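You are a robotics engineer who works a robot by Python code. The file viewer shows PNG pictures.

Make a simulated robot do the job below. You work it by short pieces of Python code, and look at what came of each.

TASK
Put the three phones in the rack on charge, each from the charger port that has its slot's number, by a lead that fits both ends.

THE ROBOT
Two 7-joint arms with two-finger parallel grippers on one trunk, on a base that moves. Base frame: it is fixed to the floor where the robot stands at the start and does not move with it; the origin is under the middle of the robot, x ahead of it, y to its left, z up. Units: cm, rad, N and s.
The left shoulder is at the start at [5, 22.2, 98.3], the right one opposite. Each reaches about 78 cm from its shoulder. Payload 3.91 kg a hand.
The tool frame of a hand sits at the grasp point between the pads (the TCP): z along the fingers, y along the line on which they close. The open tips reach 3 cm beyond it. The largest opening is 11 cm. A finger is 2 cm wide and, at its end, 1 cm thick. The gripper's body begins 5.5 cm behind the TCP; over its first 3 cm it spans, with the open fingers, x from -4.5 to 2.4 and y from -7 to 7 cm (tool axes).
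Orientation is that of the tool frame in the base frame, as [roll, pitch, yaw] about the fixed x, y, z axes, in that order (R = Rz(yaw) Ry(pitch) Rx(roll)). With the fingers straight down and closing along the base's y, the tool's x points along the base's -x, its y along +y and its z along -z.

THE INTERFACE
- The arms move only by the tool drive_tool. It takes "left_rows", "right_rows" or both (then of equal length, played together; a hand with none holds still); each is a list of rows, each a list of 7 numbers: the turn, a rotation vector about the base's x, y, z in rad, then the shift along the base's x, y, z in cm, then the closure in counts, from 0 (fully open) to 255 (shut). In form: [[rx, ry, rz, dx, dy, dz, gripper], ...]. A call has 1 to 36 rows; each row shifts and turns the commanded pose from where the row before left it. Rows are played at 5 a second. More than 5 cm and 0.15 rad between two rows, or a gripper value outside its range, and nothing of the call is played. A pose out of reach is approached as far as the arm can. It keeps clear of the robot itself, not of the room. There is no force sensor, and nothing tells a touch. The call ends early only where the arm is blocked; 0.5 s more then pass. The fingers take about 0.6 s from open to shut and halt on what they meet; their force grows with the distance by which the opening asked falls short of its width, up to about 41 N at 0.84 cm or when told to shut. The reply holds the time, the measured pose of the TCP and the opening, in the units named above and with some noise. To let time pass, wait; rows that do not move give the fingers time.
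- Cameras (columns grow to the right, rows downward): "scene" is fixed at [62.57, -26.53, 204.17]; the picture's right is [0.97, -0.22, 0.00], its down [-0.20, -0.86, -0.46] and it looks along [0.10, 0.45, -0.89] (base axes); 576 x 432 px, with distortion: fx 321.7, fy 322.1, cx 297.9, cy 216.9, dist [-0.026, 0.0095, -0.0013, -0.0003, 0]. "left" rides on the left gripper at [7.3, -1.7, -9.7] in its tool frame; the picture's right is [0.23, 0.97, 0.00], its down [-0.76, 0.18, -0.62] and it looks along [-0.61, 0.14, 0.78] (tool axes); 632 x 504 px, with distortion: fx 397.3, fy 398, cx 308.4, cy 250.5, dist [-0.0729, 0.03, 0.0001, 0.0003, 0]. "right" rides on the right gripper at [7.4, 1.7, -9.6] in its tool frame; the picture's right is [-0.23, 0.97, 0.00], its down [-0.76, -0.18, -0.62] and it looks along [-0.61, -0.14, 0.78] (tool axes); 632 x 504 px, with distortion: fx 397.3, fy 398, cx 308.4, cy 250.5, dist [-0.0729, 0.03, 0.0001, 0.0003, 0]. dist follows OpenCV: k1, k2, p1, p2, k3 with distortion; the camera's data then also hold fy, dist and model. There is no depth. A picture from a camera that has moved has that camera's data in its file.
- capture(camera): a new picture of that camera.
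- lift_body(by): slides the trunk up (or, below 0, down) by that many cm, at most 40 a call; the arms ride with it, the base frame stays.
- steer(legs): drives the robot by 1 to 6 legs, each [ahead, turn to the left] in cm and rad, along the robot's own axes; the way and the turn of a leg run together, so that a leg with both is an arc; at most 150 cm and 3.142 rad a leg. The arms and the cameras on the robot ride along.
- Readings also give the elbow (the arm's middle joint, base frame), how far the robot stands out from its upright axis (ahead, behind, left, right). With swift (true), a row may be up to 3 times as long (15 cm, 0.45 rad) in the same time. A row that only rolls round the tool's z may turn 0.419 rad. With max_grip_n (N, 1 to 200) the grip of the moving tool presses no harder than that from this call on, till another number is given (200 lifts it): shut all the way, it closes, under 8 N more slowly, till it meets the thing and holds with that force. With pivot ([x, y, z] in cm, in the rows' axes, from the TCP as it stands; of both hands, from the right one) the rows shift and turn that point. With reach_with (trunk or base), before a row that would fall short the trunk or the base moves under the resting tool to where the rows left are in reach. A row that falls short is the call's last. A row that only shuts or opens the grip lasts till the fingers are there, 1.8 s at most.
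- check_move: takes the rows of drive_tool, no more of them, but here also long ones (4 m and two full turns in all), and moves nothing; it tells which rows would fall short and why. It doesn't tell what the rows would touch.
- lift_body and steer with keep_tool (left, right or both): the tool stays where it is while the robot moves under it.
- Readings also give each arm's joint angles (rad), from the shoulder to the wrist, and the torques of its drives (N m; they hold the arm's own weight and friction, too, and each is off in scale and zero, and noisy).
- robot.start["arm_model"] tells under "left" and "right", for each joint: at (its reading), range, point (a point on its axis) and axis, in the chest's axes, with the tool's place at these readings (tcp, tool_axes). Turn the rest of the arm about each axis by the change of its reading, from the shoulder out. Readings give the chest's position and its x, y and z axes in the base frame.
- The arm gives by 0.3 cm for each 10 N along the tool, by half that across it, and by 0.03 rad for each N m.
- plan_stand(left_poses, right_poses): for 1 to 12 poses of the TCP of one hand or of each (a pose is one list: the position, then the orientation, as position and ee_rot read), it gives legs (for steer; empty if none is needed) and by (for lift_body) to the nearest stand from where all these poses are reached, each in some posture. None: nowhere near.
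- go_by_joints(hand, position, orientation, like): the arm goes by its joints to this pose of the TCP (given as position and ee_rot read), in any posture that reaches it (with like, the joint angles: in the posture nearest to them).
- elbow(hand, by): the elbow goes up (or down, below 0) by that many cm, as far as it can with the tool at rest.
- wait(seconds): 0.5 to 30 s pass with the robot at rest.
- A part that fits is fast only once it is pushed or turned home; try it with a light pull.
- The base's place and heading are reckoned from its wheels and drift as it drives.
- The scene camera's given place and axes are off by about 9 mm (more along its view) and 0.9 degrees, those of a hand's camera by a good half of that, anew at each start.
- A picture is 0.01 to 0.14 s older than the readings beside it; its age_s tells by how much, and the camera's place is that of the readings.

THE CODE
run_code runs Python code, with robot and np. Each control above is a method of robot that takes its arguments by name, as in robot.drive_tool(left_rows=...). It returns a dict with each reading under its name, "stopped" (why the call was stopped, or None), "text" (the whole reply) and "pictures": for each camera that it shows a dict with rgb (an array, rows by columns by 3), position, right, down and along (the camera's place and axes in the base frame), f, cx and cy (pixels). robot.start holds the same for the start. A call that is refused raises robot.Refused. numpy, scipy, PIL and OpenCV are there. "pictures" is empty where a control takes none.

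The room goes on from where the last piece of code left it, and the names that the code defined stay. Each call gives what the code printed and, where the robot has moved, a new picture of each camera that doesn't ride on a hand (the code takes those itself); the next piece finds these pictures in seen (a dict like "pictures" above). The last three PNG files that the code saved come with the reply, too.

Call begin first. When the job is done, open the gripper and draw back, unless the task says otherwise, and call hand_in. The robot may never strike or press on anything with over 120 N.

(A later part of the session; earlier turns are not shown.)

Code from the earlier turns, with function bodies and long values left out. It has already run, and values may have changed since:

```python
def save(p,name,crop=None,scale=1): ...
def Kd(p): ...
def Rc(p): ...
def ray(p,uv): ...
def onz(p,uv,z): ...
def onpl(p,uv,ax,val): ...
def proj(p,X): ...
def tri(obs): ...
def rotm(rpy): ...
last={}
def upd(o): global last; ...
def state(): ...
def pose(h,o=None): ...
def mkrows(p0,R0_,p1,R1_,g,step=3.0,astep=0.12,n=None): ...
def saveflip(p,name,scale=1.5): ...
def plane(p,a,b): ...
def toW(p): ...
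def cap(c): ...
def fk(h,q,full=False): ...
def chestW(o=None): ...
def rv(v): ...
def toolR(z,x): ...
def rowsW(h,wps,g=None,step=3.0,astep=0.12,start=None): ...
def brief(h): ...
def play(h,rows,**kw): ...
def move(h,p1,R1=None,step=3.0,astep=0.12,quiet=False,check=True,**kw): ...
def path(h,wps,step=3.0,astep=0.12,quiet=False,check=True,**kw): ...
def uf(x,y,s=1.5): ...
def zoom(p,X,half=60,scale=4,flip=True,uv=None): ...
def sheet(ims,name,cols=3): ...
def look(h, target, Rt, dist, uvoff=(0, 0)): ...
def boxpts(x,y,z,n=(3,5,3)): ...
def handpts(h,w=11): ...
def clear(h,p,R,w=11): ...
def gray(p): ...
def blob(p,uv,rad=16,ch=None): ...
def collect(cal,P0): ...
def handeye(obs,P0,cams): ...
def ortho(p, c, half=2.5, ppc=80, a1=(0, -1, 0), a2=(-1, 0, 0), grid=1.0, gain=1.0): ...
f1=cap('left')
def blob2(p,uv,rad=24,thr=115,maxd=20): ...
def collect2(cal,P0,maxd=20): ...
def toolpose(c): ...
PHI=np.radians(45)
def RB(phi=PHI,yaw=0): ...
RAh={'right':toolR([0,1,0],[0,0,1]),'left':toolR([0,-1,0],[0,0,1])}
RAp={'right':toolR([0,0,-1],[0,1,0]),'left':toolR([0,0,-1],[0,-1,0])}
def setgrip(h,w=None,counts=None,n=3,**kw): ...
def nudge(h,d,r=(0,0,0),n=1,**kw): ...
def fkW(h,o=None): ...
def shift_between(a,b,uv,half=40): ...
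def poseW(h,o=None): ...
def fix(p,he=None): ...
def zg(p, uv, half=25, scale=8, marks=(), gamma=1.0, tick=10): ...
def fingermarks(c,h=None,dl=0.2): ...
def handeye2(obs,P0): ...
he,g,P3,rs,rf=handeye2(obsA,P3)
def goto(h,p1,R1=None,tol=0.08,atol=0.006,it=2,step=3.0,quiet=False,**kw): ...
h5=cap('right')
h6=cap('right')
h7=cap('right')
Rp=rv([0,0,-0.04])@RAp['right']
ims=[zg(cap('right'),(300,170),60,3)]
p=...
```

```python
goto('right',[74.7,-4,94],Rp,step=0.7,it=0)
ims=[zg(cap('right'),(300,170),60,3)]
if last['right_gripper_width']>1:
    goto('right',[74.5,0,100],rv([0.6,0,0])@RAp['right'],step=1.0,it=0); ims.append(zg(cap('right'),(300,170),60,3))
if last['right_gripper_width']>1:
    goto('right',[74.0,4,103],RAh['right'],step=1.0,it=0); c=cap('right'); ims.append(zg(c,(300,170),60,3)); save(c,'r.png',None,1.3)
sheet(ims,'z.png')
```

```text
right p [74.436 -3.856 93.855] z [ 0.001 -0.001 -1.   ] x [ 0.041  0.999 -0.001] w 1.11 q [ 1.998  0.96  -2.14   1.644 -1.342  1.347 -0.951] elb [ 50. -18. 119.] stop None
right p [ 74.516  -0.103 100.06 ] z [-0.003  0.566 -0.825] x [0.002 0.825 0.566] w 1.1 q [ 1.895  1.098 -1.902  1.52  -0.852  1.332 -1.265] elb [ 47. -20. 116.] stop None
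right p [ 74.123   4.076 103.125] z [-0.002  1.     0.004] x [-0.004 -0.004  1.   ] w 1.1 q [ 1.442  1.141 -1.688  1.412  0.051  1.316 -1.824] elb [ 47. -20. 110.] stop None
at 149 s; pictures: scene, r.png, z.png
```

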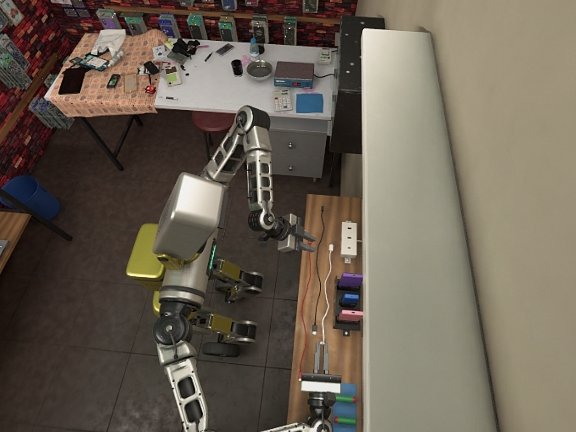

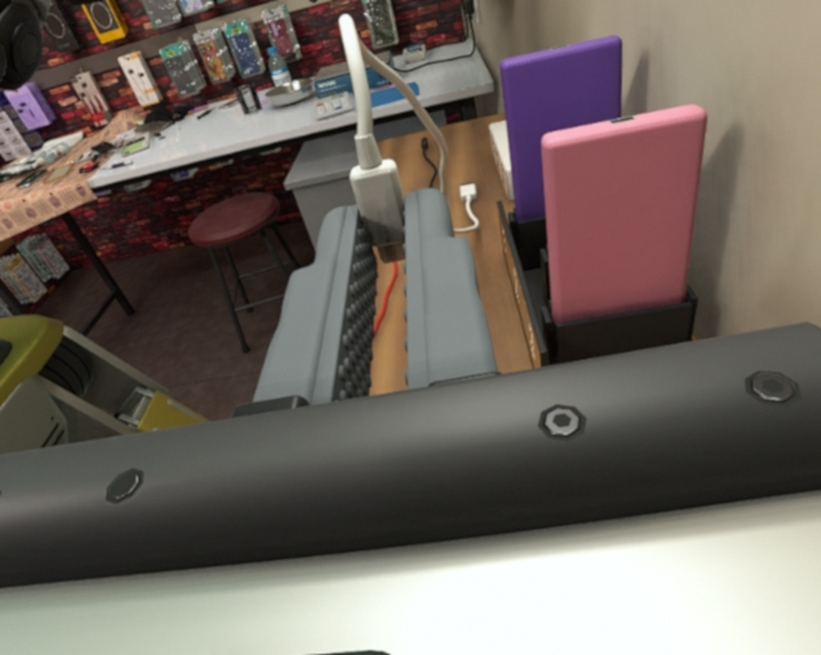

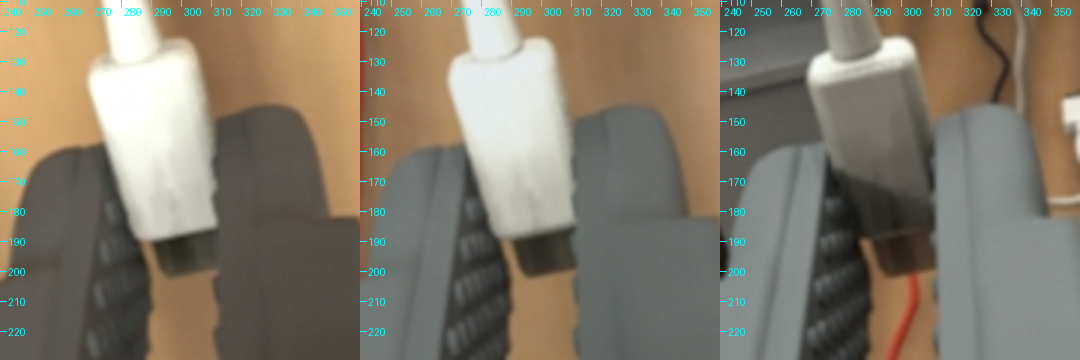

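```python
setgrip('left',2.2)
goto('left',[67.5,22,112],RB(),it=0)
goto('left',[68.7,6.8,110.7],RB(),step=2.0)
state(); brief('right')
k1=cap('left');k2=cap('right'); saveflip(k1,'l.png'); save(k2,'r.png',None,1.3)
```

```text
left width 2.21 None
left p [ 67.501  21.936 112.109] z [ 0.709  0.    -0.705] x [-0.705  0.003 -0.709] w 2.21 q [ 2.475  0.024 -1.848  1.881  1.602 -1.283  1.84 ] elb [ 52.  49. 135.] stop None
CHECK: left hand would fall short: row 8 (row 8: joint 2 at its end (1 is at the shoulder); short by 1.0 cm and 0.0 rad; no clear posture reaches the last pose from here; it does with the tool turned by [-0.175, 0.052, -0.192] rad about the base axes; with reach_with the robot looks for a place from which the rows are in reach)
left p [ 67.501  21.936 112.109] z [ 0.709  0.    -0.705] x [-0.705  0.003 -0.709] w 2.21 q [ 2.475  0.024 -1.848  1.881  1.602 -1.283  1.84 ] elb [ 52.  49. 135.] stop None
right p [ 74.092   3.993 103.048] z [-0.001  1.     0.001] x [-0.002 -0.001  1.   ] w 1.1 q [ 1.44   1.141 -1.689  1.41   0.049  1.316 -1.824] elb [ 47. -21. 110.] stop None
at 152 s; pictures: scene, l.png, r.png
```

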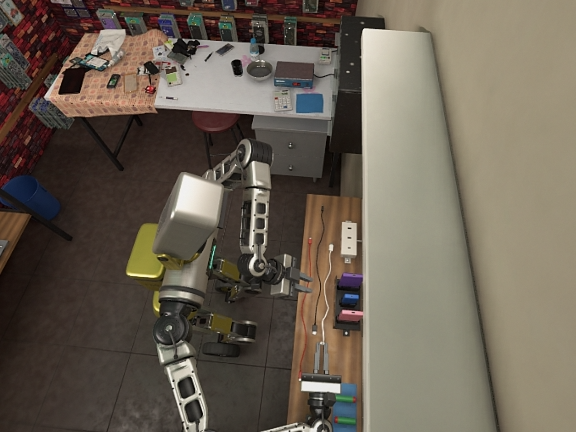

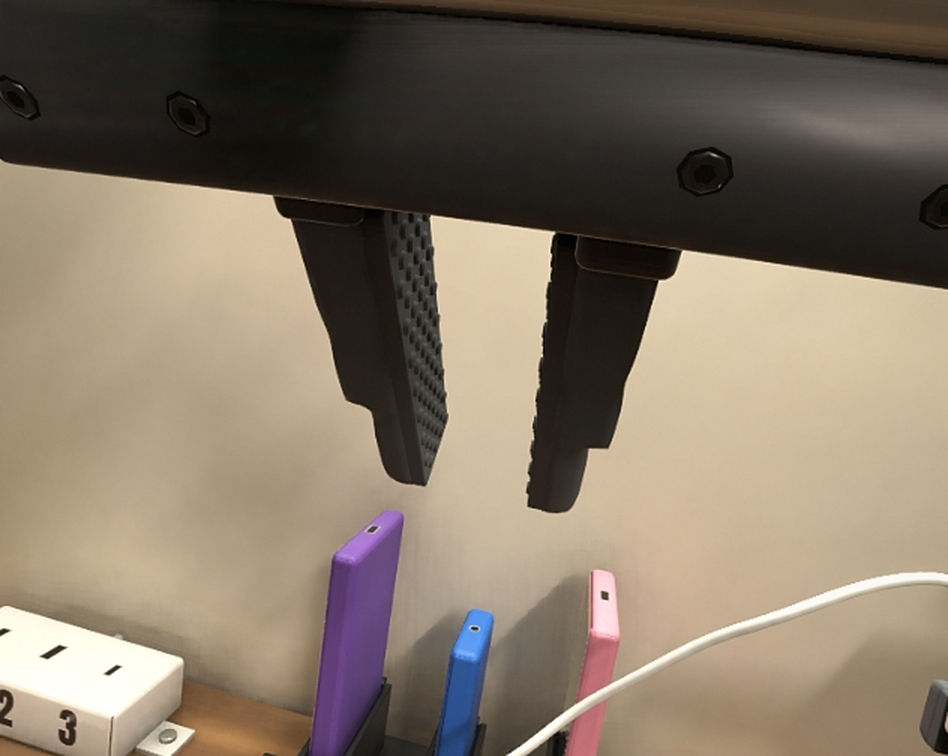

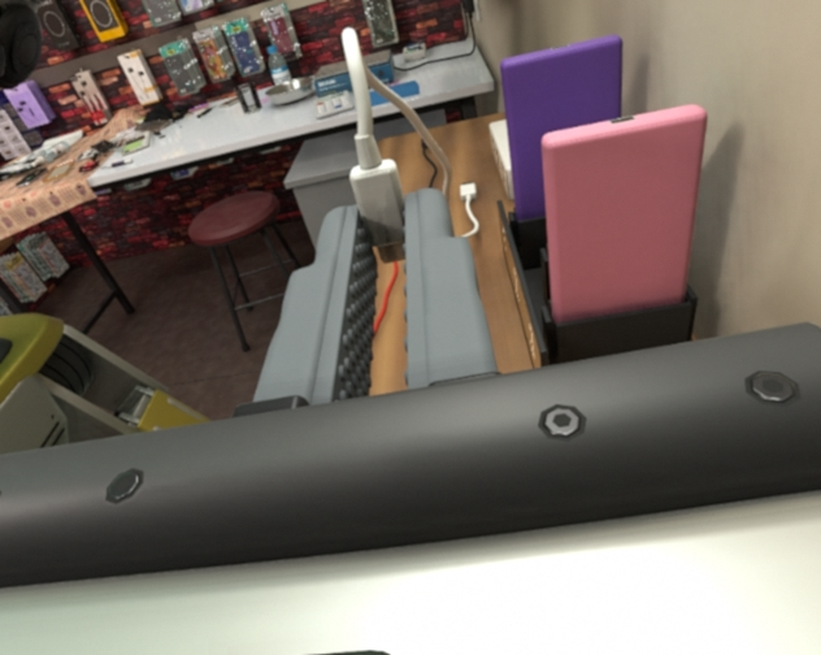

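```python
goto('right',[73.5,13.5,105],RAh['right'],step=1.0)
def plan_handover(A,sfront,zt=2.68,cover=1.15,phi=PHI,marg=0.25,W2=0.55):
    # A holds the plug, axis = -x of A; returns B's TCP pose (only for the standard A orientation)
    p,R=poseW(A); corner=p+R@np.array([1-W2+marg,0,zt]); return corner
corner=plan_handover('right',0); print(corner)
pB=corner-RB()@np.array([1,0,3.]); print(pB)
goto('left',pB-RB()[:,2]*5,RB(),step=2.0)
state(); brief('right')
k1=cap('left');k2=cap('right'); saveflip(k1,'l.png'); save(k2,'r.png',None,1.3)
print(robot.check_move(left_rows=rowsW('left',[(pB,RB())]))['text'])
```

```text
right p [ 73.552  13.579 104.988] z [0. 1. 0.] x [ 0.006 -0.     1.   ] w 1.1 q [ 1.485  1.063 -1.684  1.646  0.063  1.002 -1.784] elb [ 49. -19. 111.] stop None
[ 73.557  16.259 105.688]
[ 72.143  16.259 108.516]
left p [ 68.613  16.241 112.077] z [ 0.71  -0.006 -0.704] x [-0.704 -0.003 -0.71 ] w 2.21 q [ 2.433 -0.148 -1.833  1.656  1.621 -1.295  1.798] elb [ 53.  44. 134.] stop None
right p [ 73.552  13.579 104.988] z [0. 1. 0.] x [ 0.005 -0.     1.   ] w 1.1 q [ 1.485  1.063 -1.684  1.646  0.063  1.002 -1.785] elb [ 49. -19. 111.] stop None
every row is in reach
at 158 s; pictures: scene, l.png, r.png
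```

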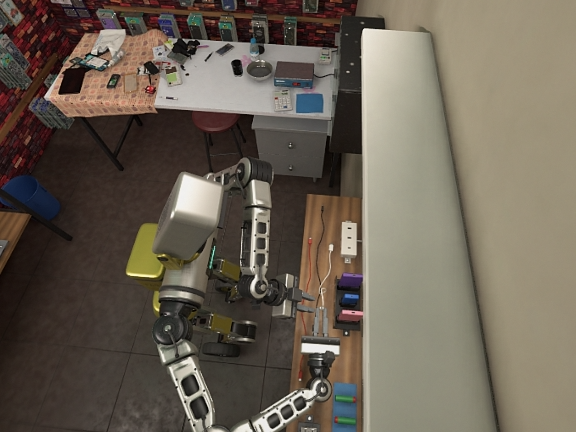

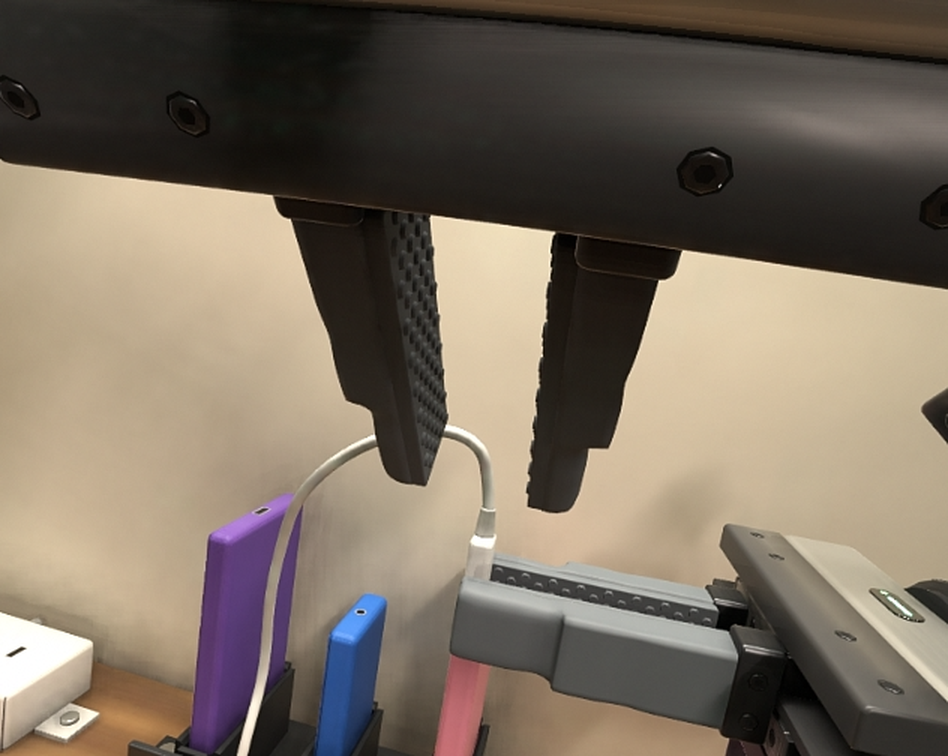

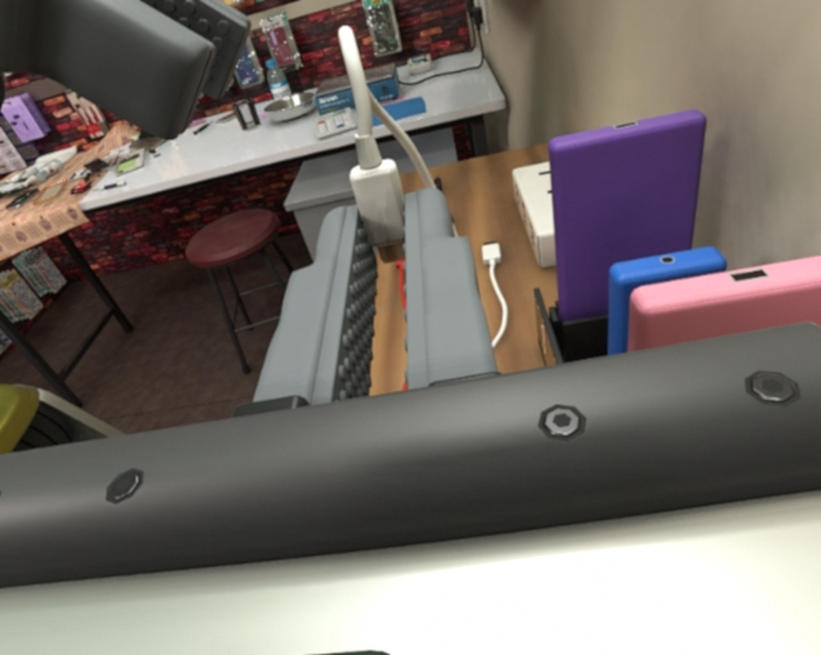

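```python
goto('left',pB-RB()[:,2]*2,RB(),step=1.0)
state(); k1=cap('left');k2=cap('right')
def marks_hand(c,h):
    p,R=poseW(h,c['o']); w=c['o'][h+'_gripper_width']/2+0.05
    return [proj(fix(c),p+R@np.array([x,y,2.98])) for y in(w,-w) for x in (.97,-.97)]
def both(half=60,scale=5,name='z.png',extraL=(),extraR=(),cL=(315,160),cR=(285,150)):
    global k1,k2
    state(); k1=cap('left');k2=cap('right')
    sheet([zg(k1,cL,half,scale,marks_hand(k1,'right')+marks_hand(k1,'left')+[proj(fix(k1),x) for x in extraL],1.4),zg(k2,cR,half,scale,marks_hand(k2,'right')+marks_hand(k2,'left')+[proj(fix(k2),x) for x in extraR],1.2)],name,2)
both(70,5,extraL=[corner],extraR=[corner],cL=(310,140),cR=(270,130))
```

```text
left p [ 70.739  16.296 109.925] z [ 0.708  0.007 -0.707] x [-0.707 -0.001 -0.708] w 2.21 q [ 2.384 -0.171 -1.899  1.62   1.585 -1.251  1.792] elb [ 54.  43. 133.] stop None
at 161 s; pictures: scene, z.png
```

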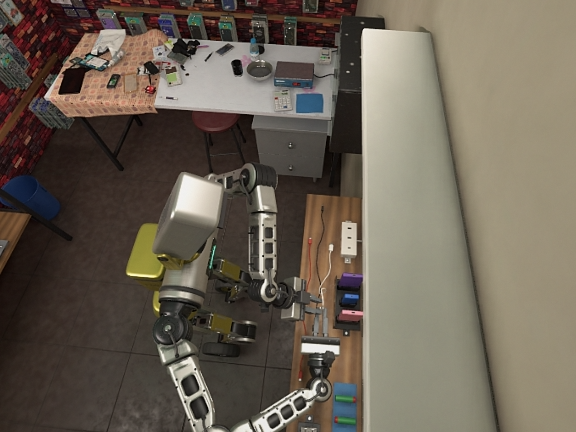

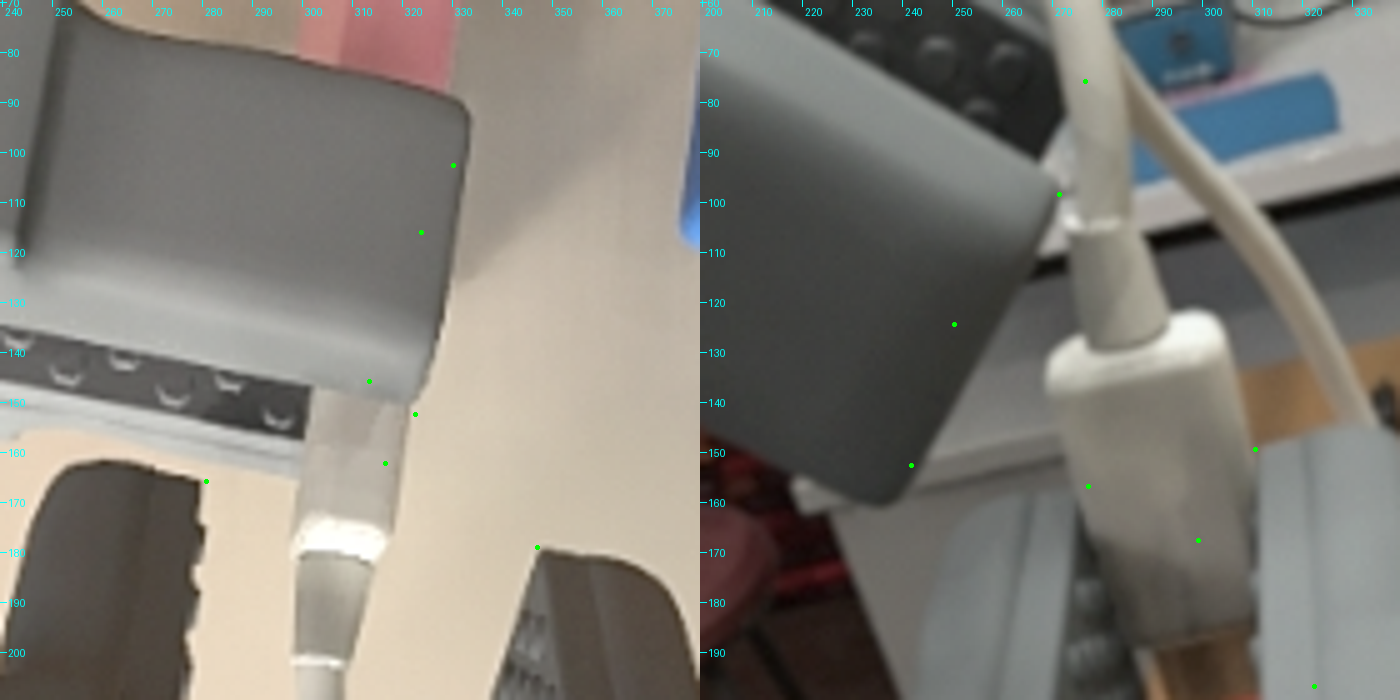

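```python
pB2=pB+np.array([0.0,-0.05,0])
goto('left',pB2,RB(),step=0.5)
both(70,5,extraL=[corner],extraR=[corner],cL=(310,170),cR=(280,140)); brief('right')
```

```text
left p [ 72.2    16.313 108.545] z [ 0.708  0.001 -0.706] x [-0.706  0.006 -0.708] w 2.21 q [ 2.342 -0.176 -1.932  1.6    1.545 -1.222  1.785] elb [ 55.  43. 132.] stop None
right p [ 73.465  13.568 105.159] z [0. 1. 0.] x [ 0.004 -0.     1.   ] w 1.1 q [ 1.487  1.063 -1.684  1.646  0.063  1.002 -1.784] elb [ 49. -19. 111.] stop None
at 164 s; pictures: scene, z.png
```

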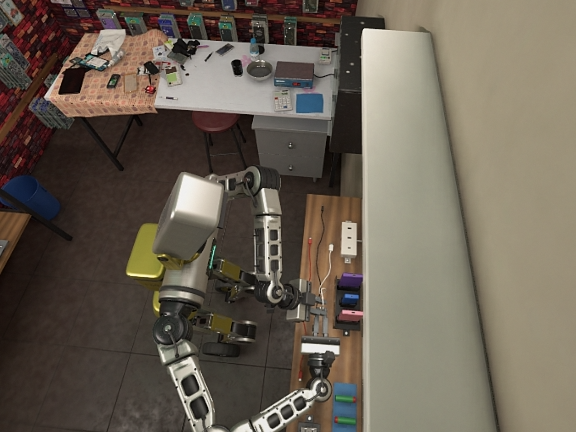

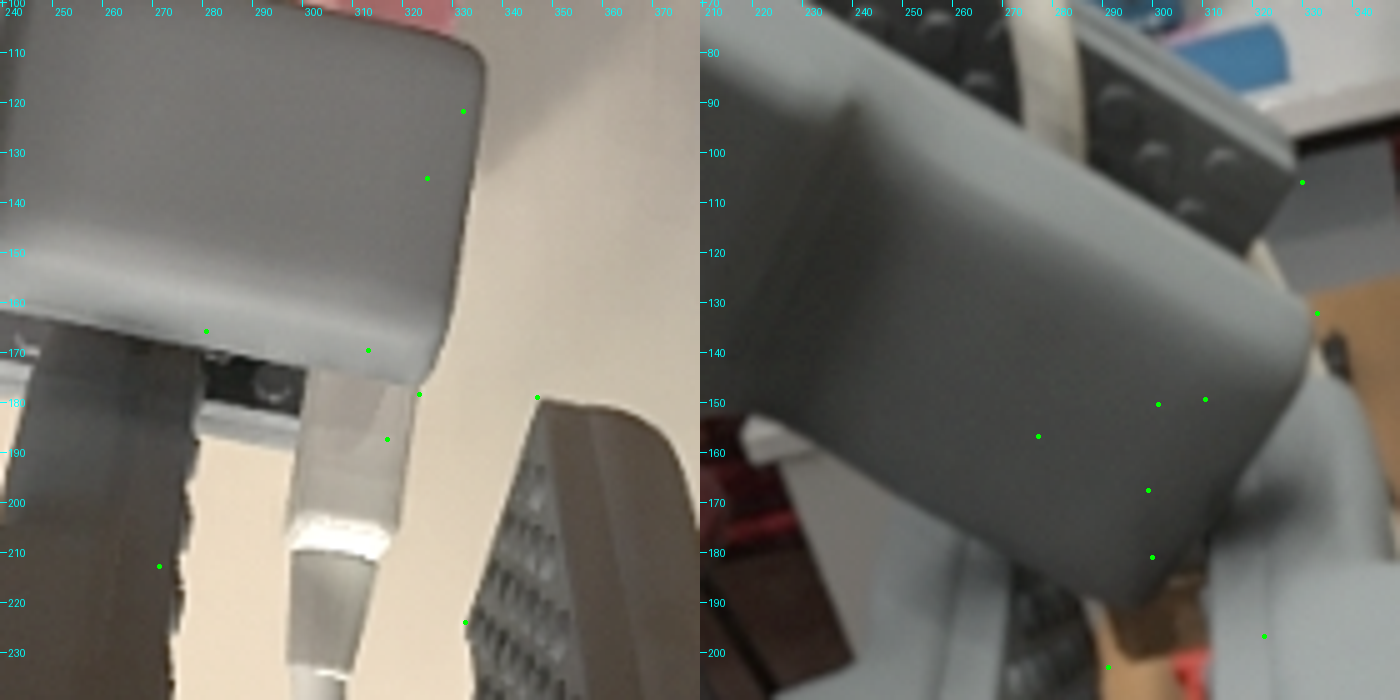

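```python
setgrip('left',counts=255,n=8,max_grip_n=20)
state(); brief('left'); brief('right'); kk1=cap('left')
if 0.4<last['left_gripper_width']<0.8:
    setgrip('right',3.0)
    setgrip('left',counts=255,n=3,max_grip_n=200)
    p,R=poseW('right'); goto('right',p+np.array([0,-2,-1.0]),step=1,it=0)
    goto('right',p+np.array([0,-5,-2.0]),step=1,it=0)
state(); k1=cap('left');k2=cap('right')
sheet([zg(kk1,(310,170),70,4,gamma=1.4),zg(k1,(310,170),70,4,gamma=1.4)],'z.png'); save(k2,'r.png',None,1.3)
```

```text
left width 0.56 None
left p [ 72.194  16.276 108.539] z [ 0.708 -0.001 -0.706] x [-0.706  0.002 -0.708] w 0.56 q [ 2.342 -0.176 -1.932  1.6    1.545 -1.22   1.789] elb [ 55.  43. 132.] stop None
right p [ 73.444  13.618 105.191] z [0.    1.    0.002] x [ 0.005 -0.002  1.   ] w 1.1 q [ 1.487  1.063 -1.684  1.648  0.065  1.    -1.784] elb [ 49. -19. 111.] stop None
right width 3.0 None
left width 0.55 None
right p [ 73.522  11.583 104.111] z [0.002 1.    0.001] x [ 0.006 -0.001  1.   ] w 3.0 q [ 1.459  1.087 -1.681  1.607  0.058  1.063 -1.803] elb [ 48. -20. 110.] stop None
right p [ 73.319   8.542 103.013] z [0.002 1.    0.   ] x [ 0.008 -0.     1.   ] w 3.0 q [ 1.429  1.126 -1.676  1.553  0.047  1.155 -1.819] elb [ 47. -20. 110.] stop None
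at 172 s; pictures: scene, z.png, r.png
```

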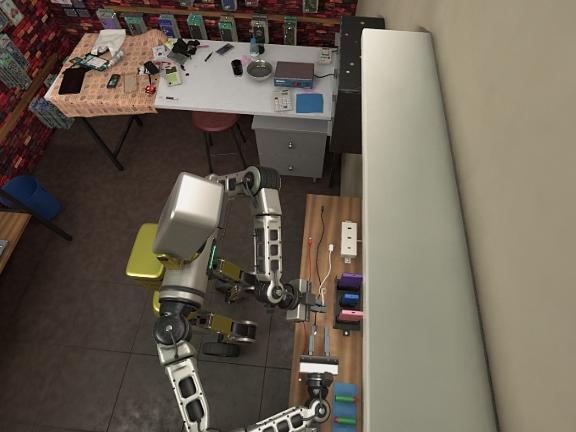

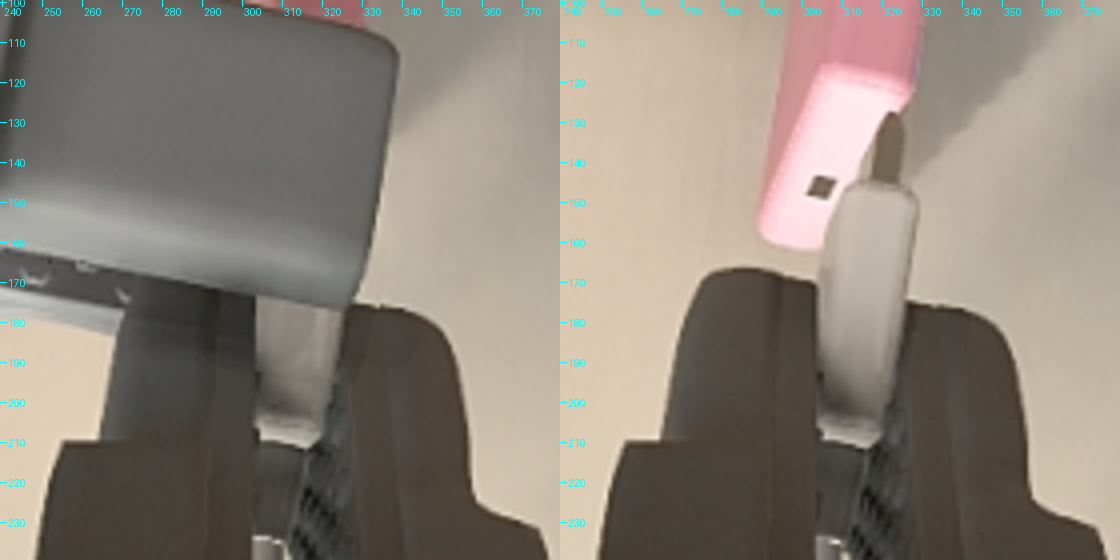

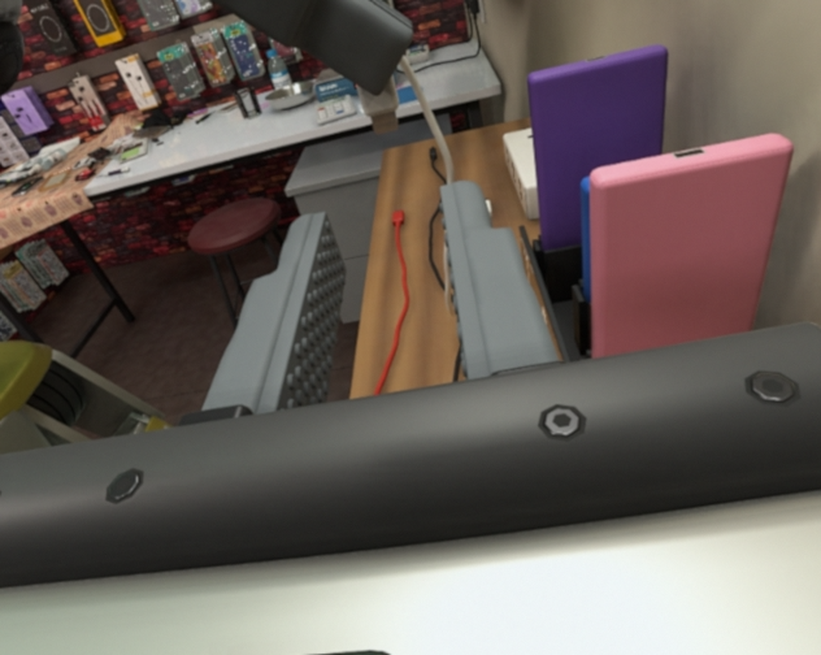

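```python
setgrip('right',7.0)
goto('right',[72.5,9,104],rv([0.3,0,0])@RAh['right'],step=1.5,it=0)
state(); k1=cap('left');k2=cap('right')
def side(c,B,ct,half=2.0,ppc=130,yoff=0,gain=1.0):
    # rectified on the mid plane of B's fingers; right = outward(u), down = plug axis (nominal)
    p,R=poseW(B,c['o']); a=R@np.array([np.sin(PHI),0,np.cos(PHI)]); w=R@np.array([-np.cos(PHI),0,np.sin(PHI)])
    return ortho(c,p+R@np.array(ct)+R[:,1]*yoff,half,ppc,a1=w,a2=a,grid=0.5,gain=gain)
AX=np.array([np.sin(PHI),0,np.cos(PHI)]); WX=np.array([-np.cos(PHI),0,np.sin(PHI)])
tipn=np.array([1,0,3.])+AX*1.4
sheet([side(k2,'left',tipn),zg(k1,(318,145),32,8,[proj(fix(k1),poseW('left')[0]+poseW('left')[1]@(tipn+WX*s+np.array([0,t,0]))) for s in(-.41,.41) for t in (-.12,.12)],1.2)],'z.png'); save(k2,'r.png',None,1.3)
```

```text
right width 7.01 None
right p [ 72.631   8.977 103.982] z [0.001 0.956 0.292] x [-0.006 -0.292  0.956] w 7.01 q [ 1.239  1.091 -1.583  1.543  0.297  1.244 -2.032] elb [ 47. -20. 107.] stop None
at 175 s; pictures: scene, z.png, r.png
```

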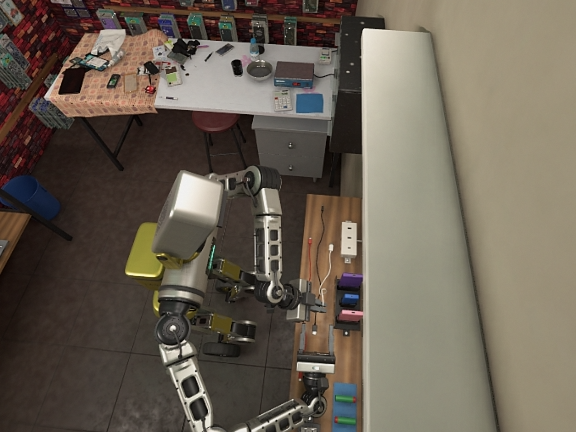

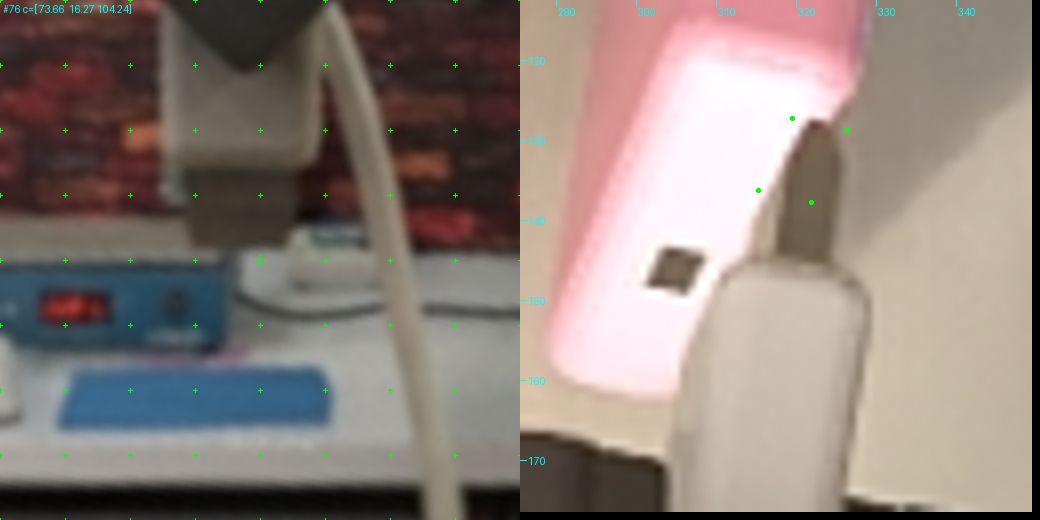

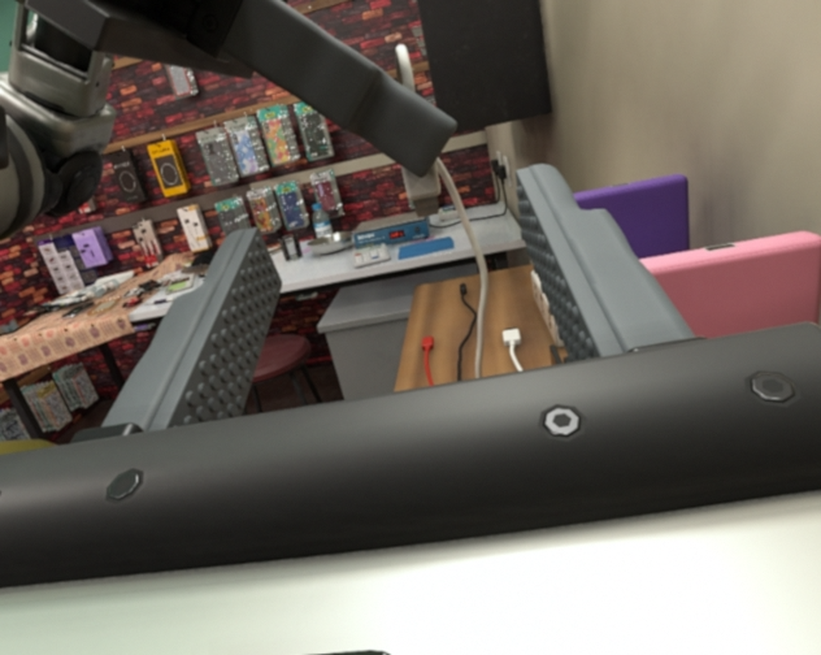

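```python
TIP={'left':tipn.copy(),'right':tipn.copy()}
def tipW(B,o=None):
    p,R=poseW(B,o); return p+R@TIP[B]
def goto_tip(B,X,R,**kw): return goto(B,np.array(X,float)-R@TIP[B],R,**kw)
Rb=RB(yaw=-0.033)
goto_tip('left',[75,29,105],Rb,step=1.5,it=0)
goto_tip('left',P3['pu']+np.array([0,0,2.5]),Rb,step=1.2)
Ro=rv([0.1,0,0])@RAh['right']
for p in ([76,12,106],[81,18,105]): print(clear('right',np.array(p),Ro,7))
path('right',[([74,10,106],Ro),([81,18,105],Ro)],step=2)
state(); k1=cap('left');k2=cap('right'); saveflip(k1,'l.png'); save(k2,'r.png',None,1.5)
```

```text
left p [ 73.598  29.104 109.166] z [ 0.709 -0.017 -0.705] x [-0.704  0.02  -0.71 ] w 0.55 q [ 2.403  0.234 -2.04   1.983  1.415 -1.126  1.761] elb [ 54.  55. 134.] stop None
left p [ 82.736  28.712 108.497] z [ 0.706 -0.029 -0.708] x [-0.707  0.023 -0.706] w 0.55 q [ 2.251  0.188 -2.096  1.648  1.407 -1.019  1.517] elb [ 57.  54. 130.] stop None
{}
{'wall': 1.3, 'pink': 2.5}
right p [ 81.098  18.012 105.164] z [-0.001  0.995  0.1  ] x [ 0.    -0.1    0.995] w 7.01 q [ 1.384  0.747 -1.59   1.26   0.124  1.093 -1.829] elb [ 55. -13. 109.] stop None
at 182 s; pictures: scene, l.png, r.png
```

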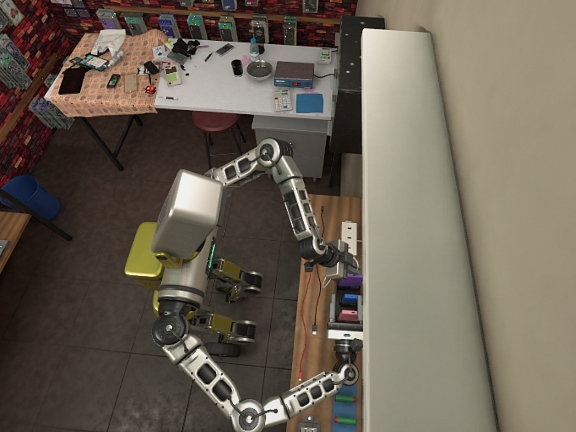

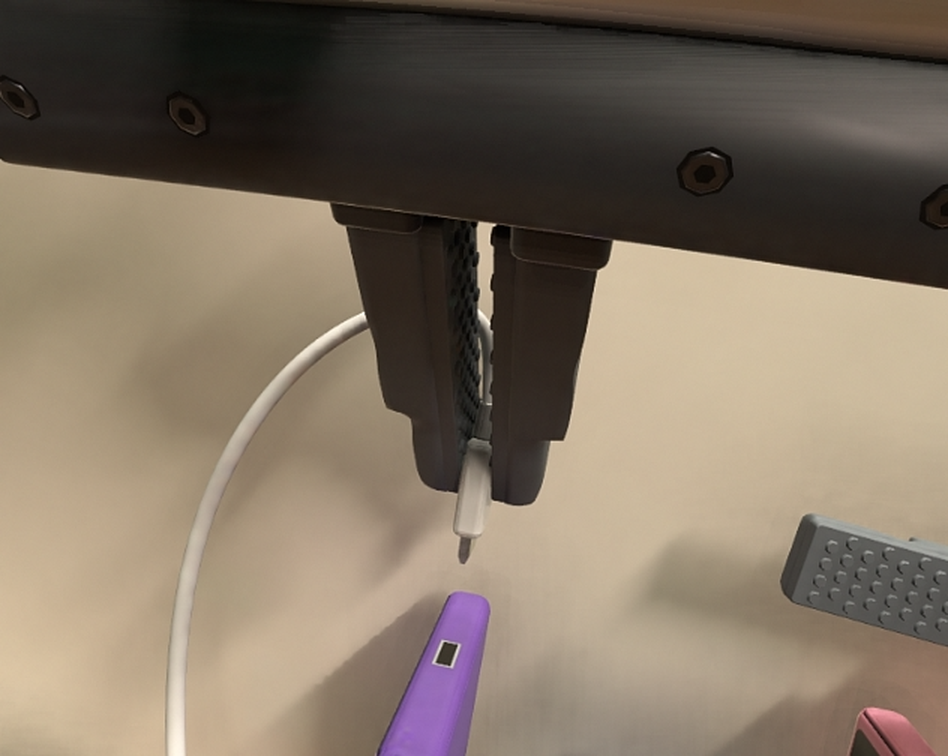

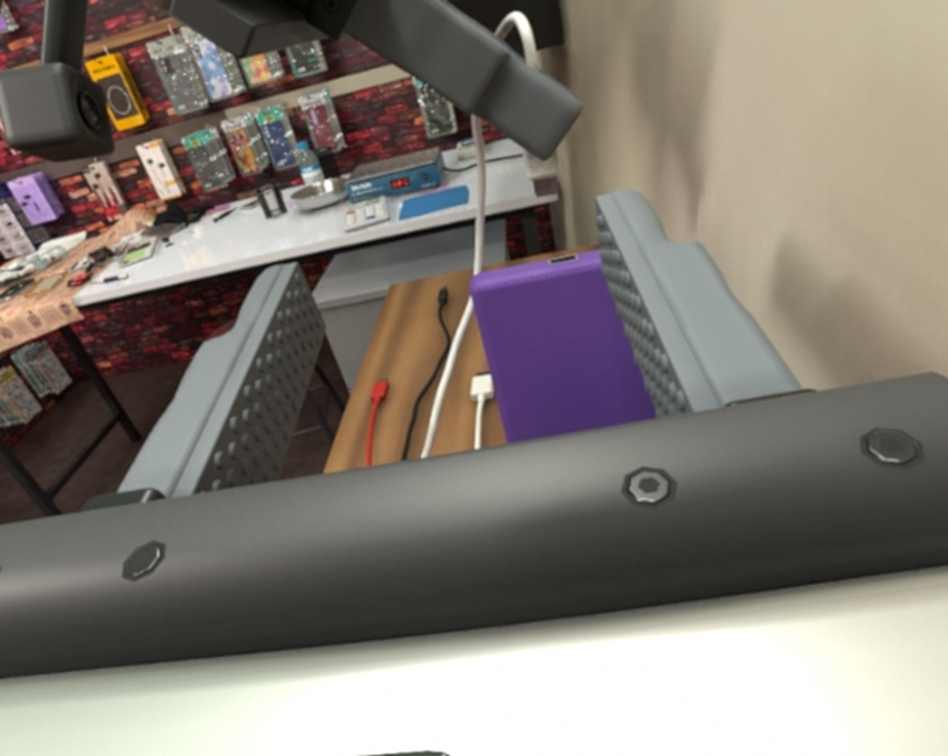

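```python
OTH={'left':'right','right':'left'}
def views(B,port,hw=0.42,name='z.png',half=1.5,ppc=200,gB=1.2,gA=1.2,dz=0.4,wait=True,yaw=-0.033):
    global kB,kA
    if wait: state()
    kB=cap(B); kA=cap(OTH[B]); port=np.array(port,float); Y=rv([0,0,yaw]); U=Y[:,0];V=Y[:,1]
    f=ortho(kB,port-U*hw+np.array([0,0,dz]),half,ppc,a1=-V,a2=(0,0,-1),grid=0.2,gain=gB)
    s=ortho(kA,port+np.array([0,0,dz]),half,ppc,a1=U,a2=(0,0,-1),grid=0.2,gain=gA)
    sheet([f,s],name,2); print('tip-port',tipW(B)-port,'tq',np.array(last[B+'_joint torques']))
goto_tip('left',P3['pu']+np.array([0,0,0.6]),Rb,step=0.7)
views('left',P3['pu'])
sheet([ortho(kB,P3['pu'],(1.5,4.5),70,grid=0.5),ortho(kB,P3['pu']+np.array([-3.6,0,-3.5]),(1.5,4.5),70,a1=(0,-1,0),a2=(0,0,-1),grid=0.5),ortho(f1,P3['pu'],(1.5,4.5),70,grid=0.5),ortho(f1,P3['pu']+np.array([-3.6,0,-4.5]),(1.5,4.5),70,a1=(0,-1,0),a2=(0,0,-1),grid=0.5),ortho(kA,P3['pu']+np.array([-3,-0.5,-3.5]),(1.5,4.5),70,a1=(1,0,0),a2=(0,0,-1),grid=0.5)],'y.png',5)
```

```text
left p [ 82.754  28.615 106.642] z [ 0.706 -0.022 -0.708] x [-0.708  0.024 -0.706] w 0.55 q [ 2.229  0.178 -2.11   1.655  1.374 -1.014  1.55 ] elb [ 57.  54. 130.] stop None
tip-port [-0.023 -0.11   0.624] tq [11.85  1.95  4.63 -3.79 -0.56  0.03 -0.01]
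at 184 s; pictures: scene, z.png, y.png
```

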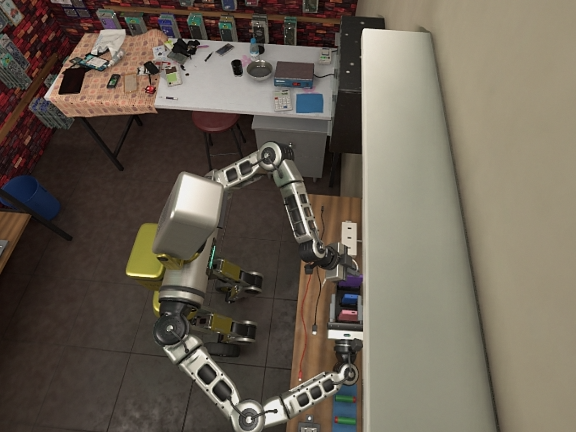

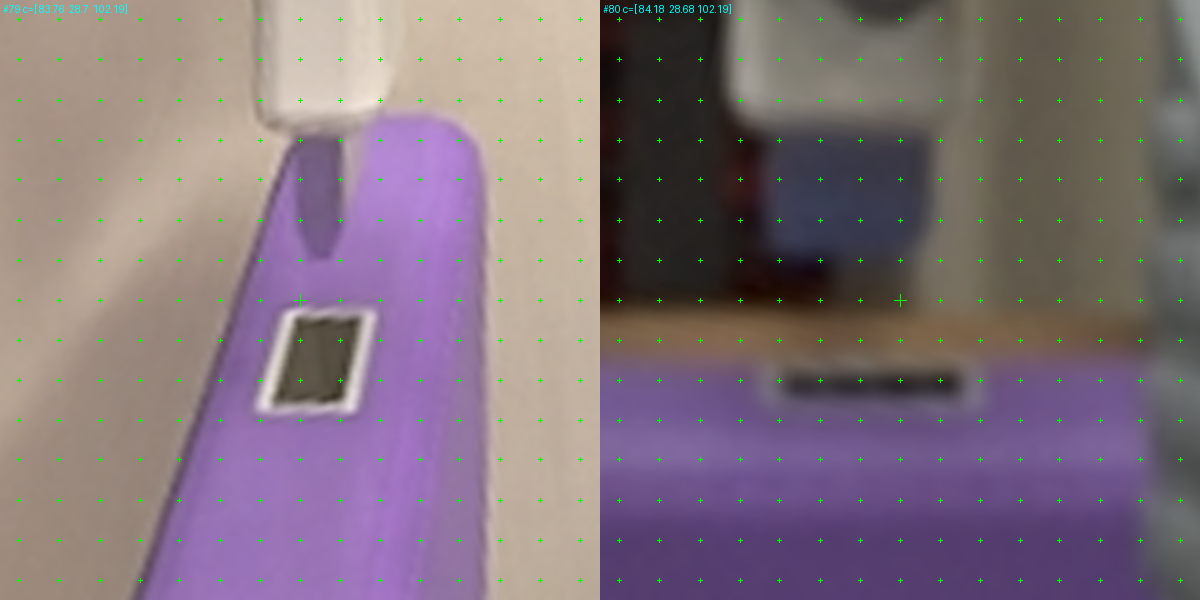

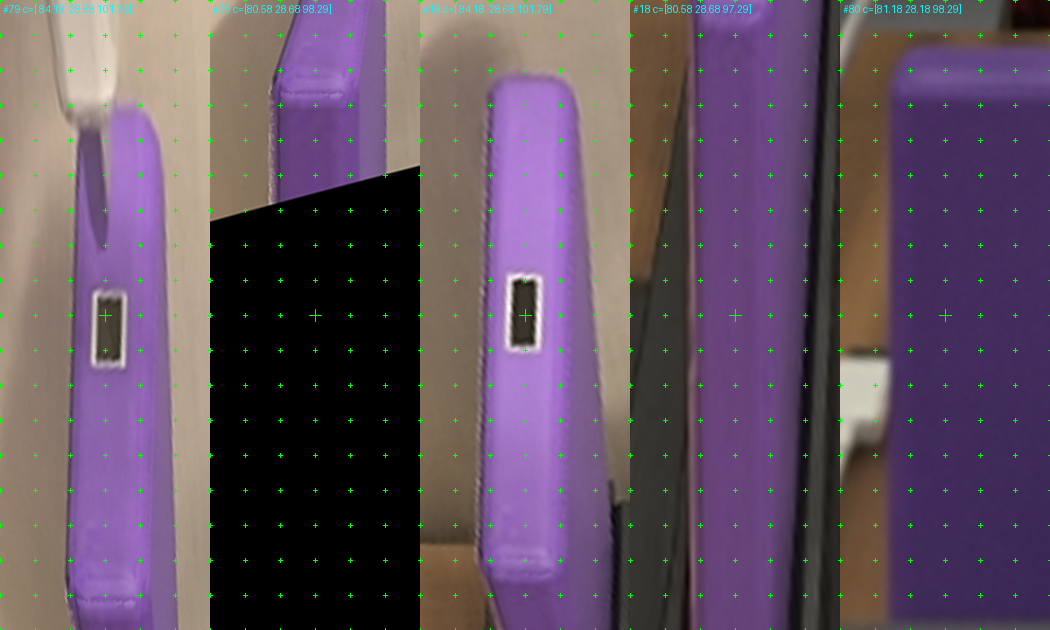

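```python
def fine(B,X,tol=0.05,it=5,gain=0.6):
    X=np.array(X,float)
    for i in range(it):
        e=X-tipW(B)
        if np.abs(e[:2]).max()<tol and abs(e[2])<2*tol: break
        nudge(B,e*(1.0 if i==0 and np.linalg.norm(e)>0.25 else gain),n=2)
    print('fine: err',tipW(B)-X,'its',i)
aim=tipW('left')+np.array([0.115,0.065,-0.68]); print('port in FK terms',aim)
fine('left',aim+np.array([0,0,0.22]))
views('left',P3['pu'])
```

```text
port in FK terms [ 84.277  28.639 101.732]
fine: err [-0.073 -0.133  0.103] its 4
tip-port [ 0.019 -0.178  0.277] tq [11.9   2.74  4.59 -3.83 -0.56  0.02 -0.01]
at 189 s; pictures: scene, z.png
```

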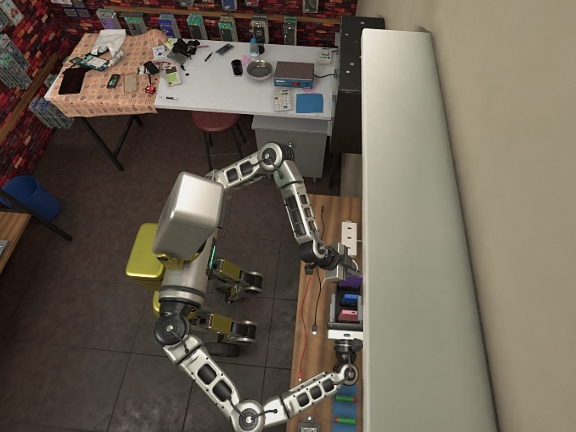

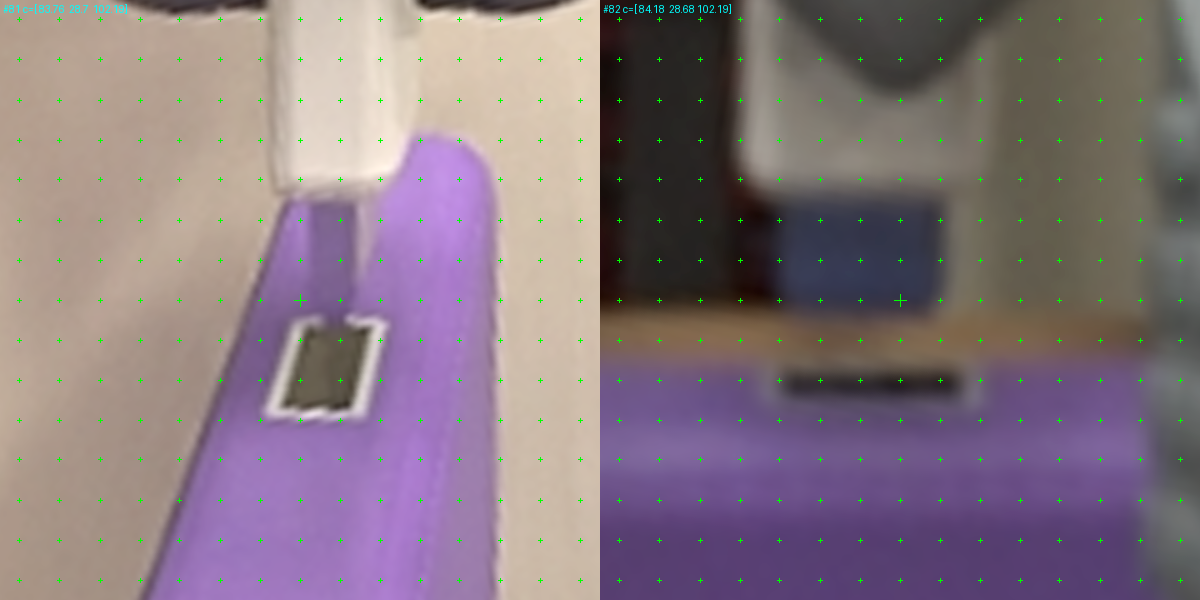

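```python
for d in [(0.02,0.04,-0.1),(0.01,0.02,-0.1),(0,0,-0.1),(0,0,-0.1)]:
    nudge('left',d); print(tipW('left')-aim,np.array(last['left_joint torques']))
views('left',P3['pu'])
```

```text
[-0.039 -0.116  0.167] [11.85  2.05  4.52 -3.98 -0.49  0.05 -0.05]
[0.044 0.068 0.168] [11.76  2.17  4.84 -4.14 -0.42 -0.04 -0.06]
[0.132 0.033 0.06 ] [11.46  1.76  4.32 -4.02 -0.51  0.06 -0.02]
[0.082 0.059 0.004] [11.19  2.    4.25 -3.17 -0.42  0.06  0.01]
tip-port [ 0.205  0.016 -0.027] tq [11.33  1.98  4.33 -3.34 -0.33  0.03 -0.02]
at 192 s; pictures: scene, z.png
```

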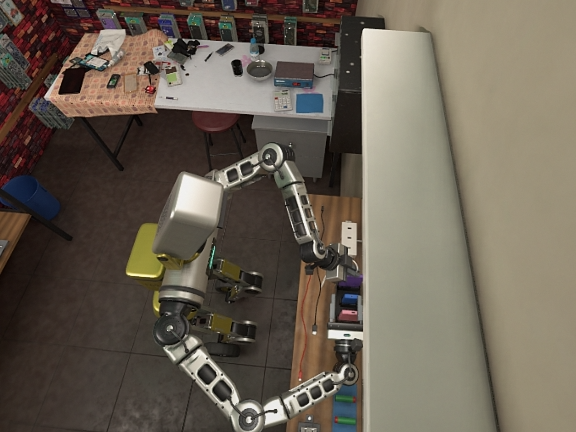

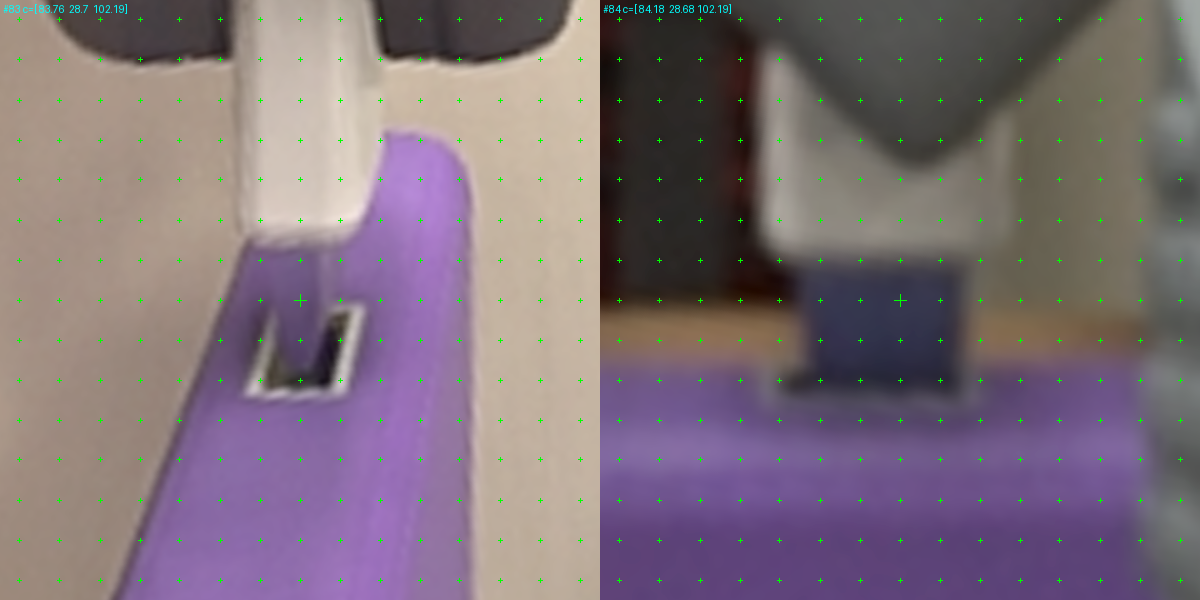

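```python
def jac(h,o=None):
    o=o or last
    p,R,pts,axs=fk(h,o[h+'_joint angles'],True); c,Rch=chestW(o); t=p+R@TIP[h]
    return Rch@np.cross(axs,t-pts).T/100
def force(h,t0):
    J=jac(h); dt=np.array(last[h+'_joint torques'])-t0; wt=1/np.array([.5,.5,.25,.3,.1,.1,.05])
    return -np.linalg.lstsq(J.T*wt[:,None],dt*wt,rcond=None)[0]   # force on the tip
t0=np.array([11.8,2.2,4.6,-3.85,-0.5,0.02,-0.02])
for d in [(-0.06,0,-0.12),(0,0,-0.15),(0,0,-0.15),(0,0,-0.15)]:
    nudge('left',d); print(tipW('left')-aim,'F',force('left',t0).round(1))
views('left',P3['pu'])
```

```text
[ 0.028 -0.001 -0.031] F [-0.1  0.3  3.2]
[-0.029  0.061 -0.19 ] F [-0.5  0.1  5.5]
[-0.003  0.048 -0.192] F [-0.6 -0.   7. ]
[ 0.014  0.116 -0.222] F [ 0.9 -0.6  6.3]
tip-port [ 0.11   0.012 -0.285] tq [ 8.49  1.06  2.69 -1.9   0.3  -0.05 -0.01]
at 194 s; pictures: scene, z.png
```

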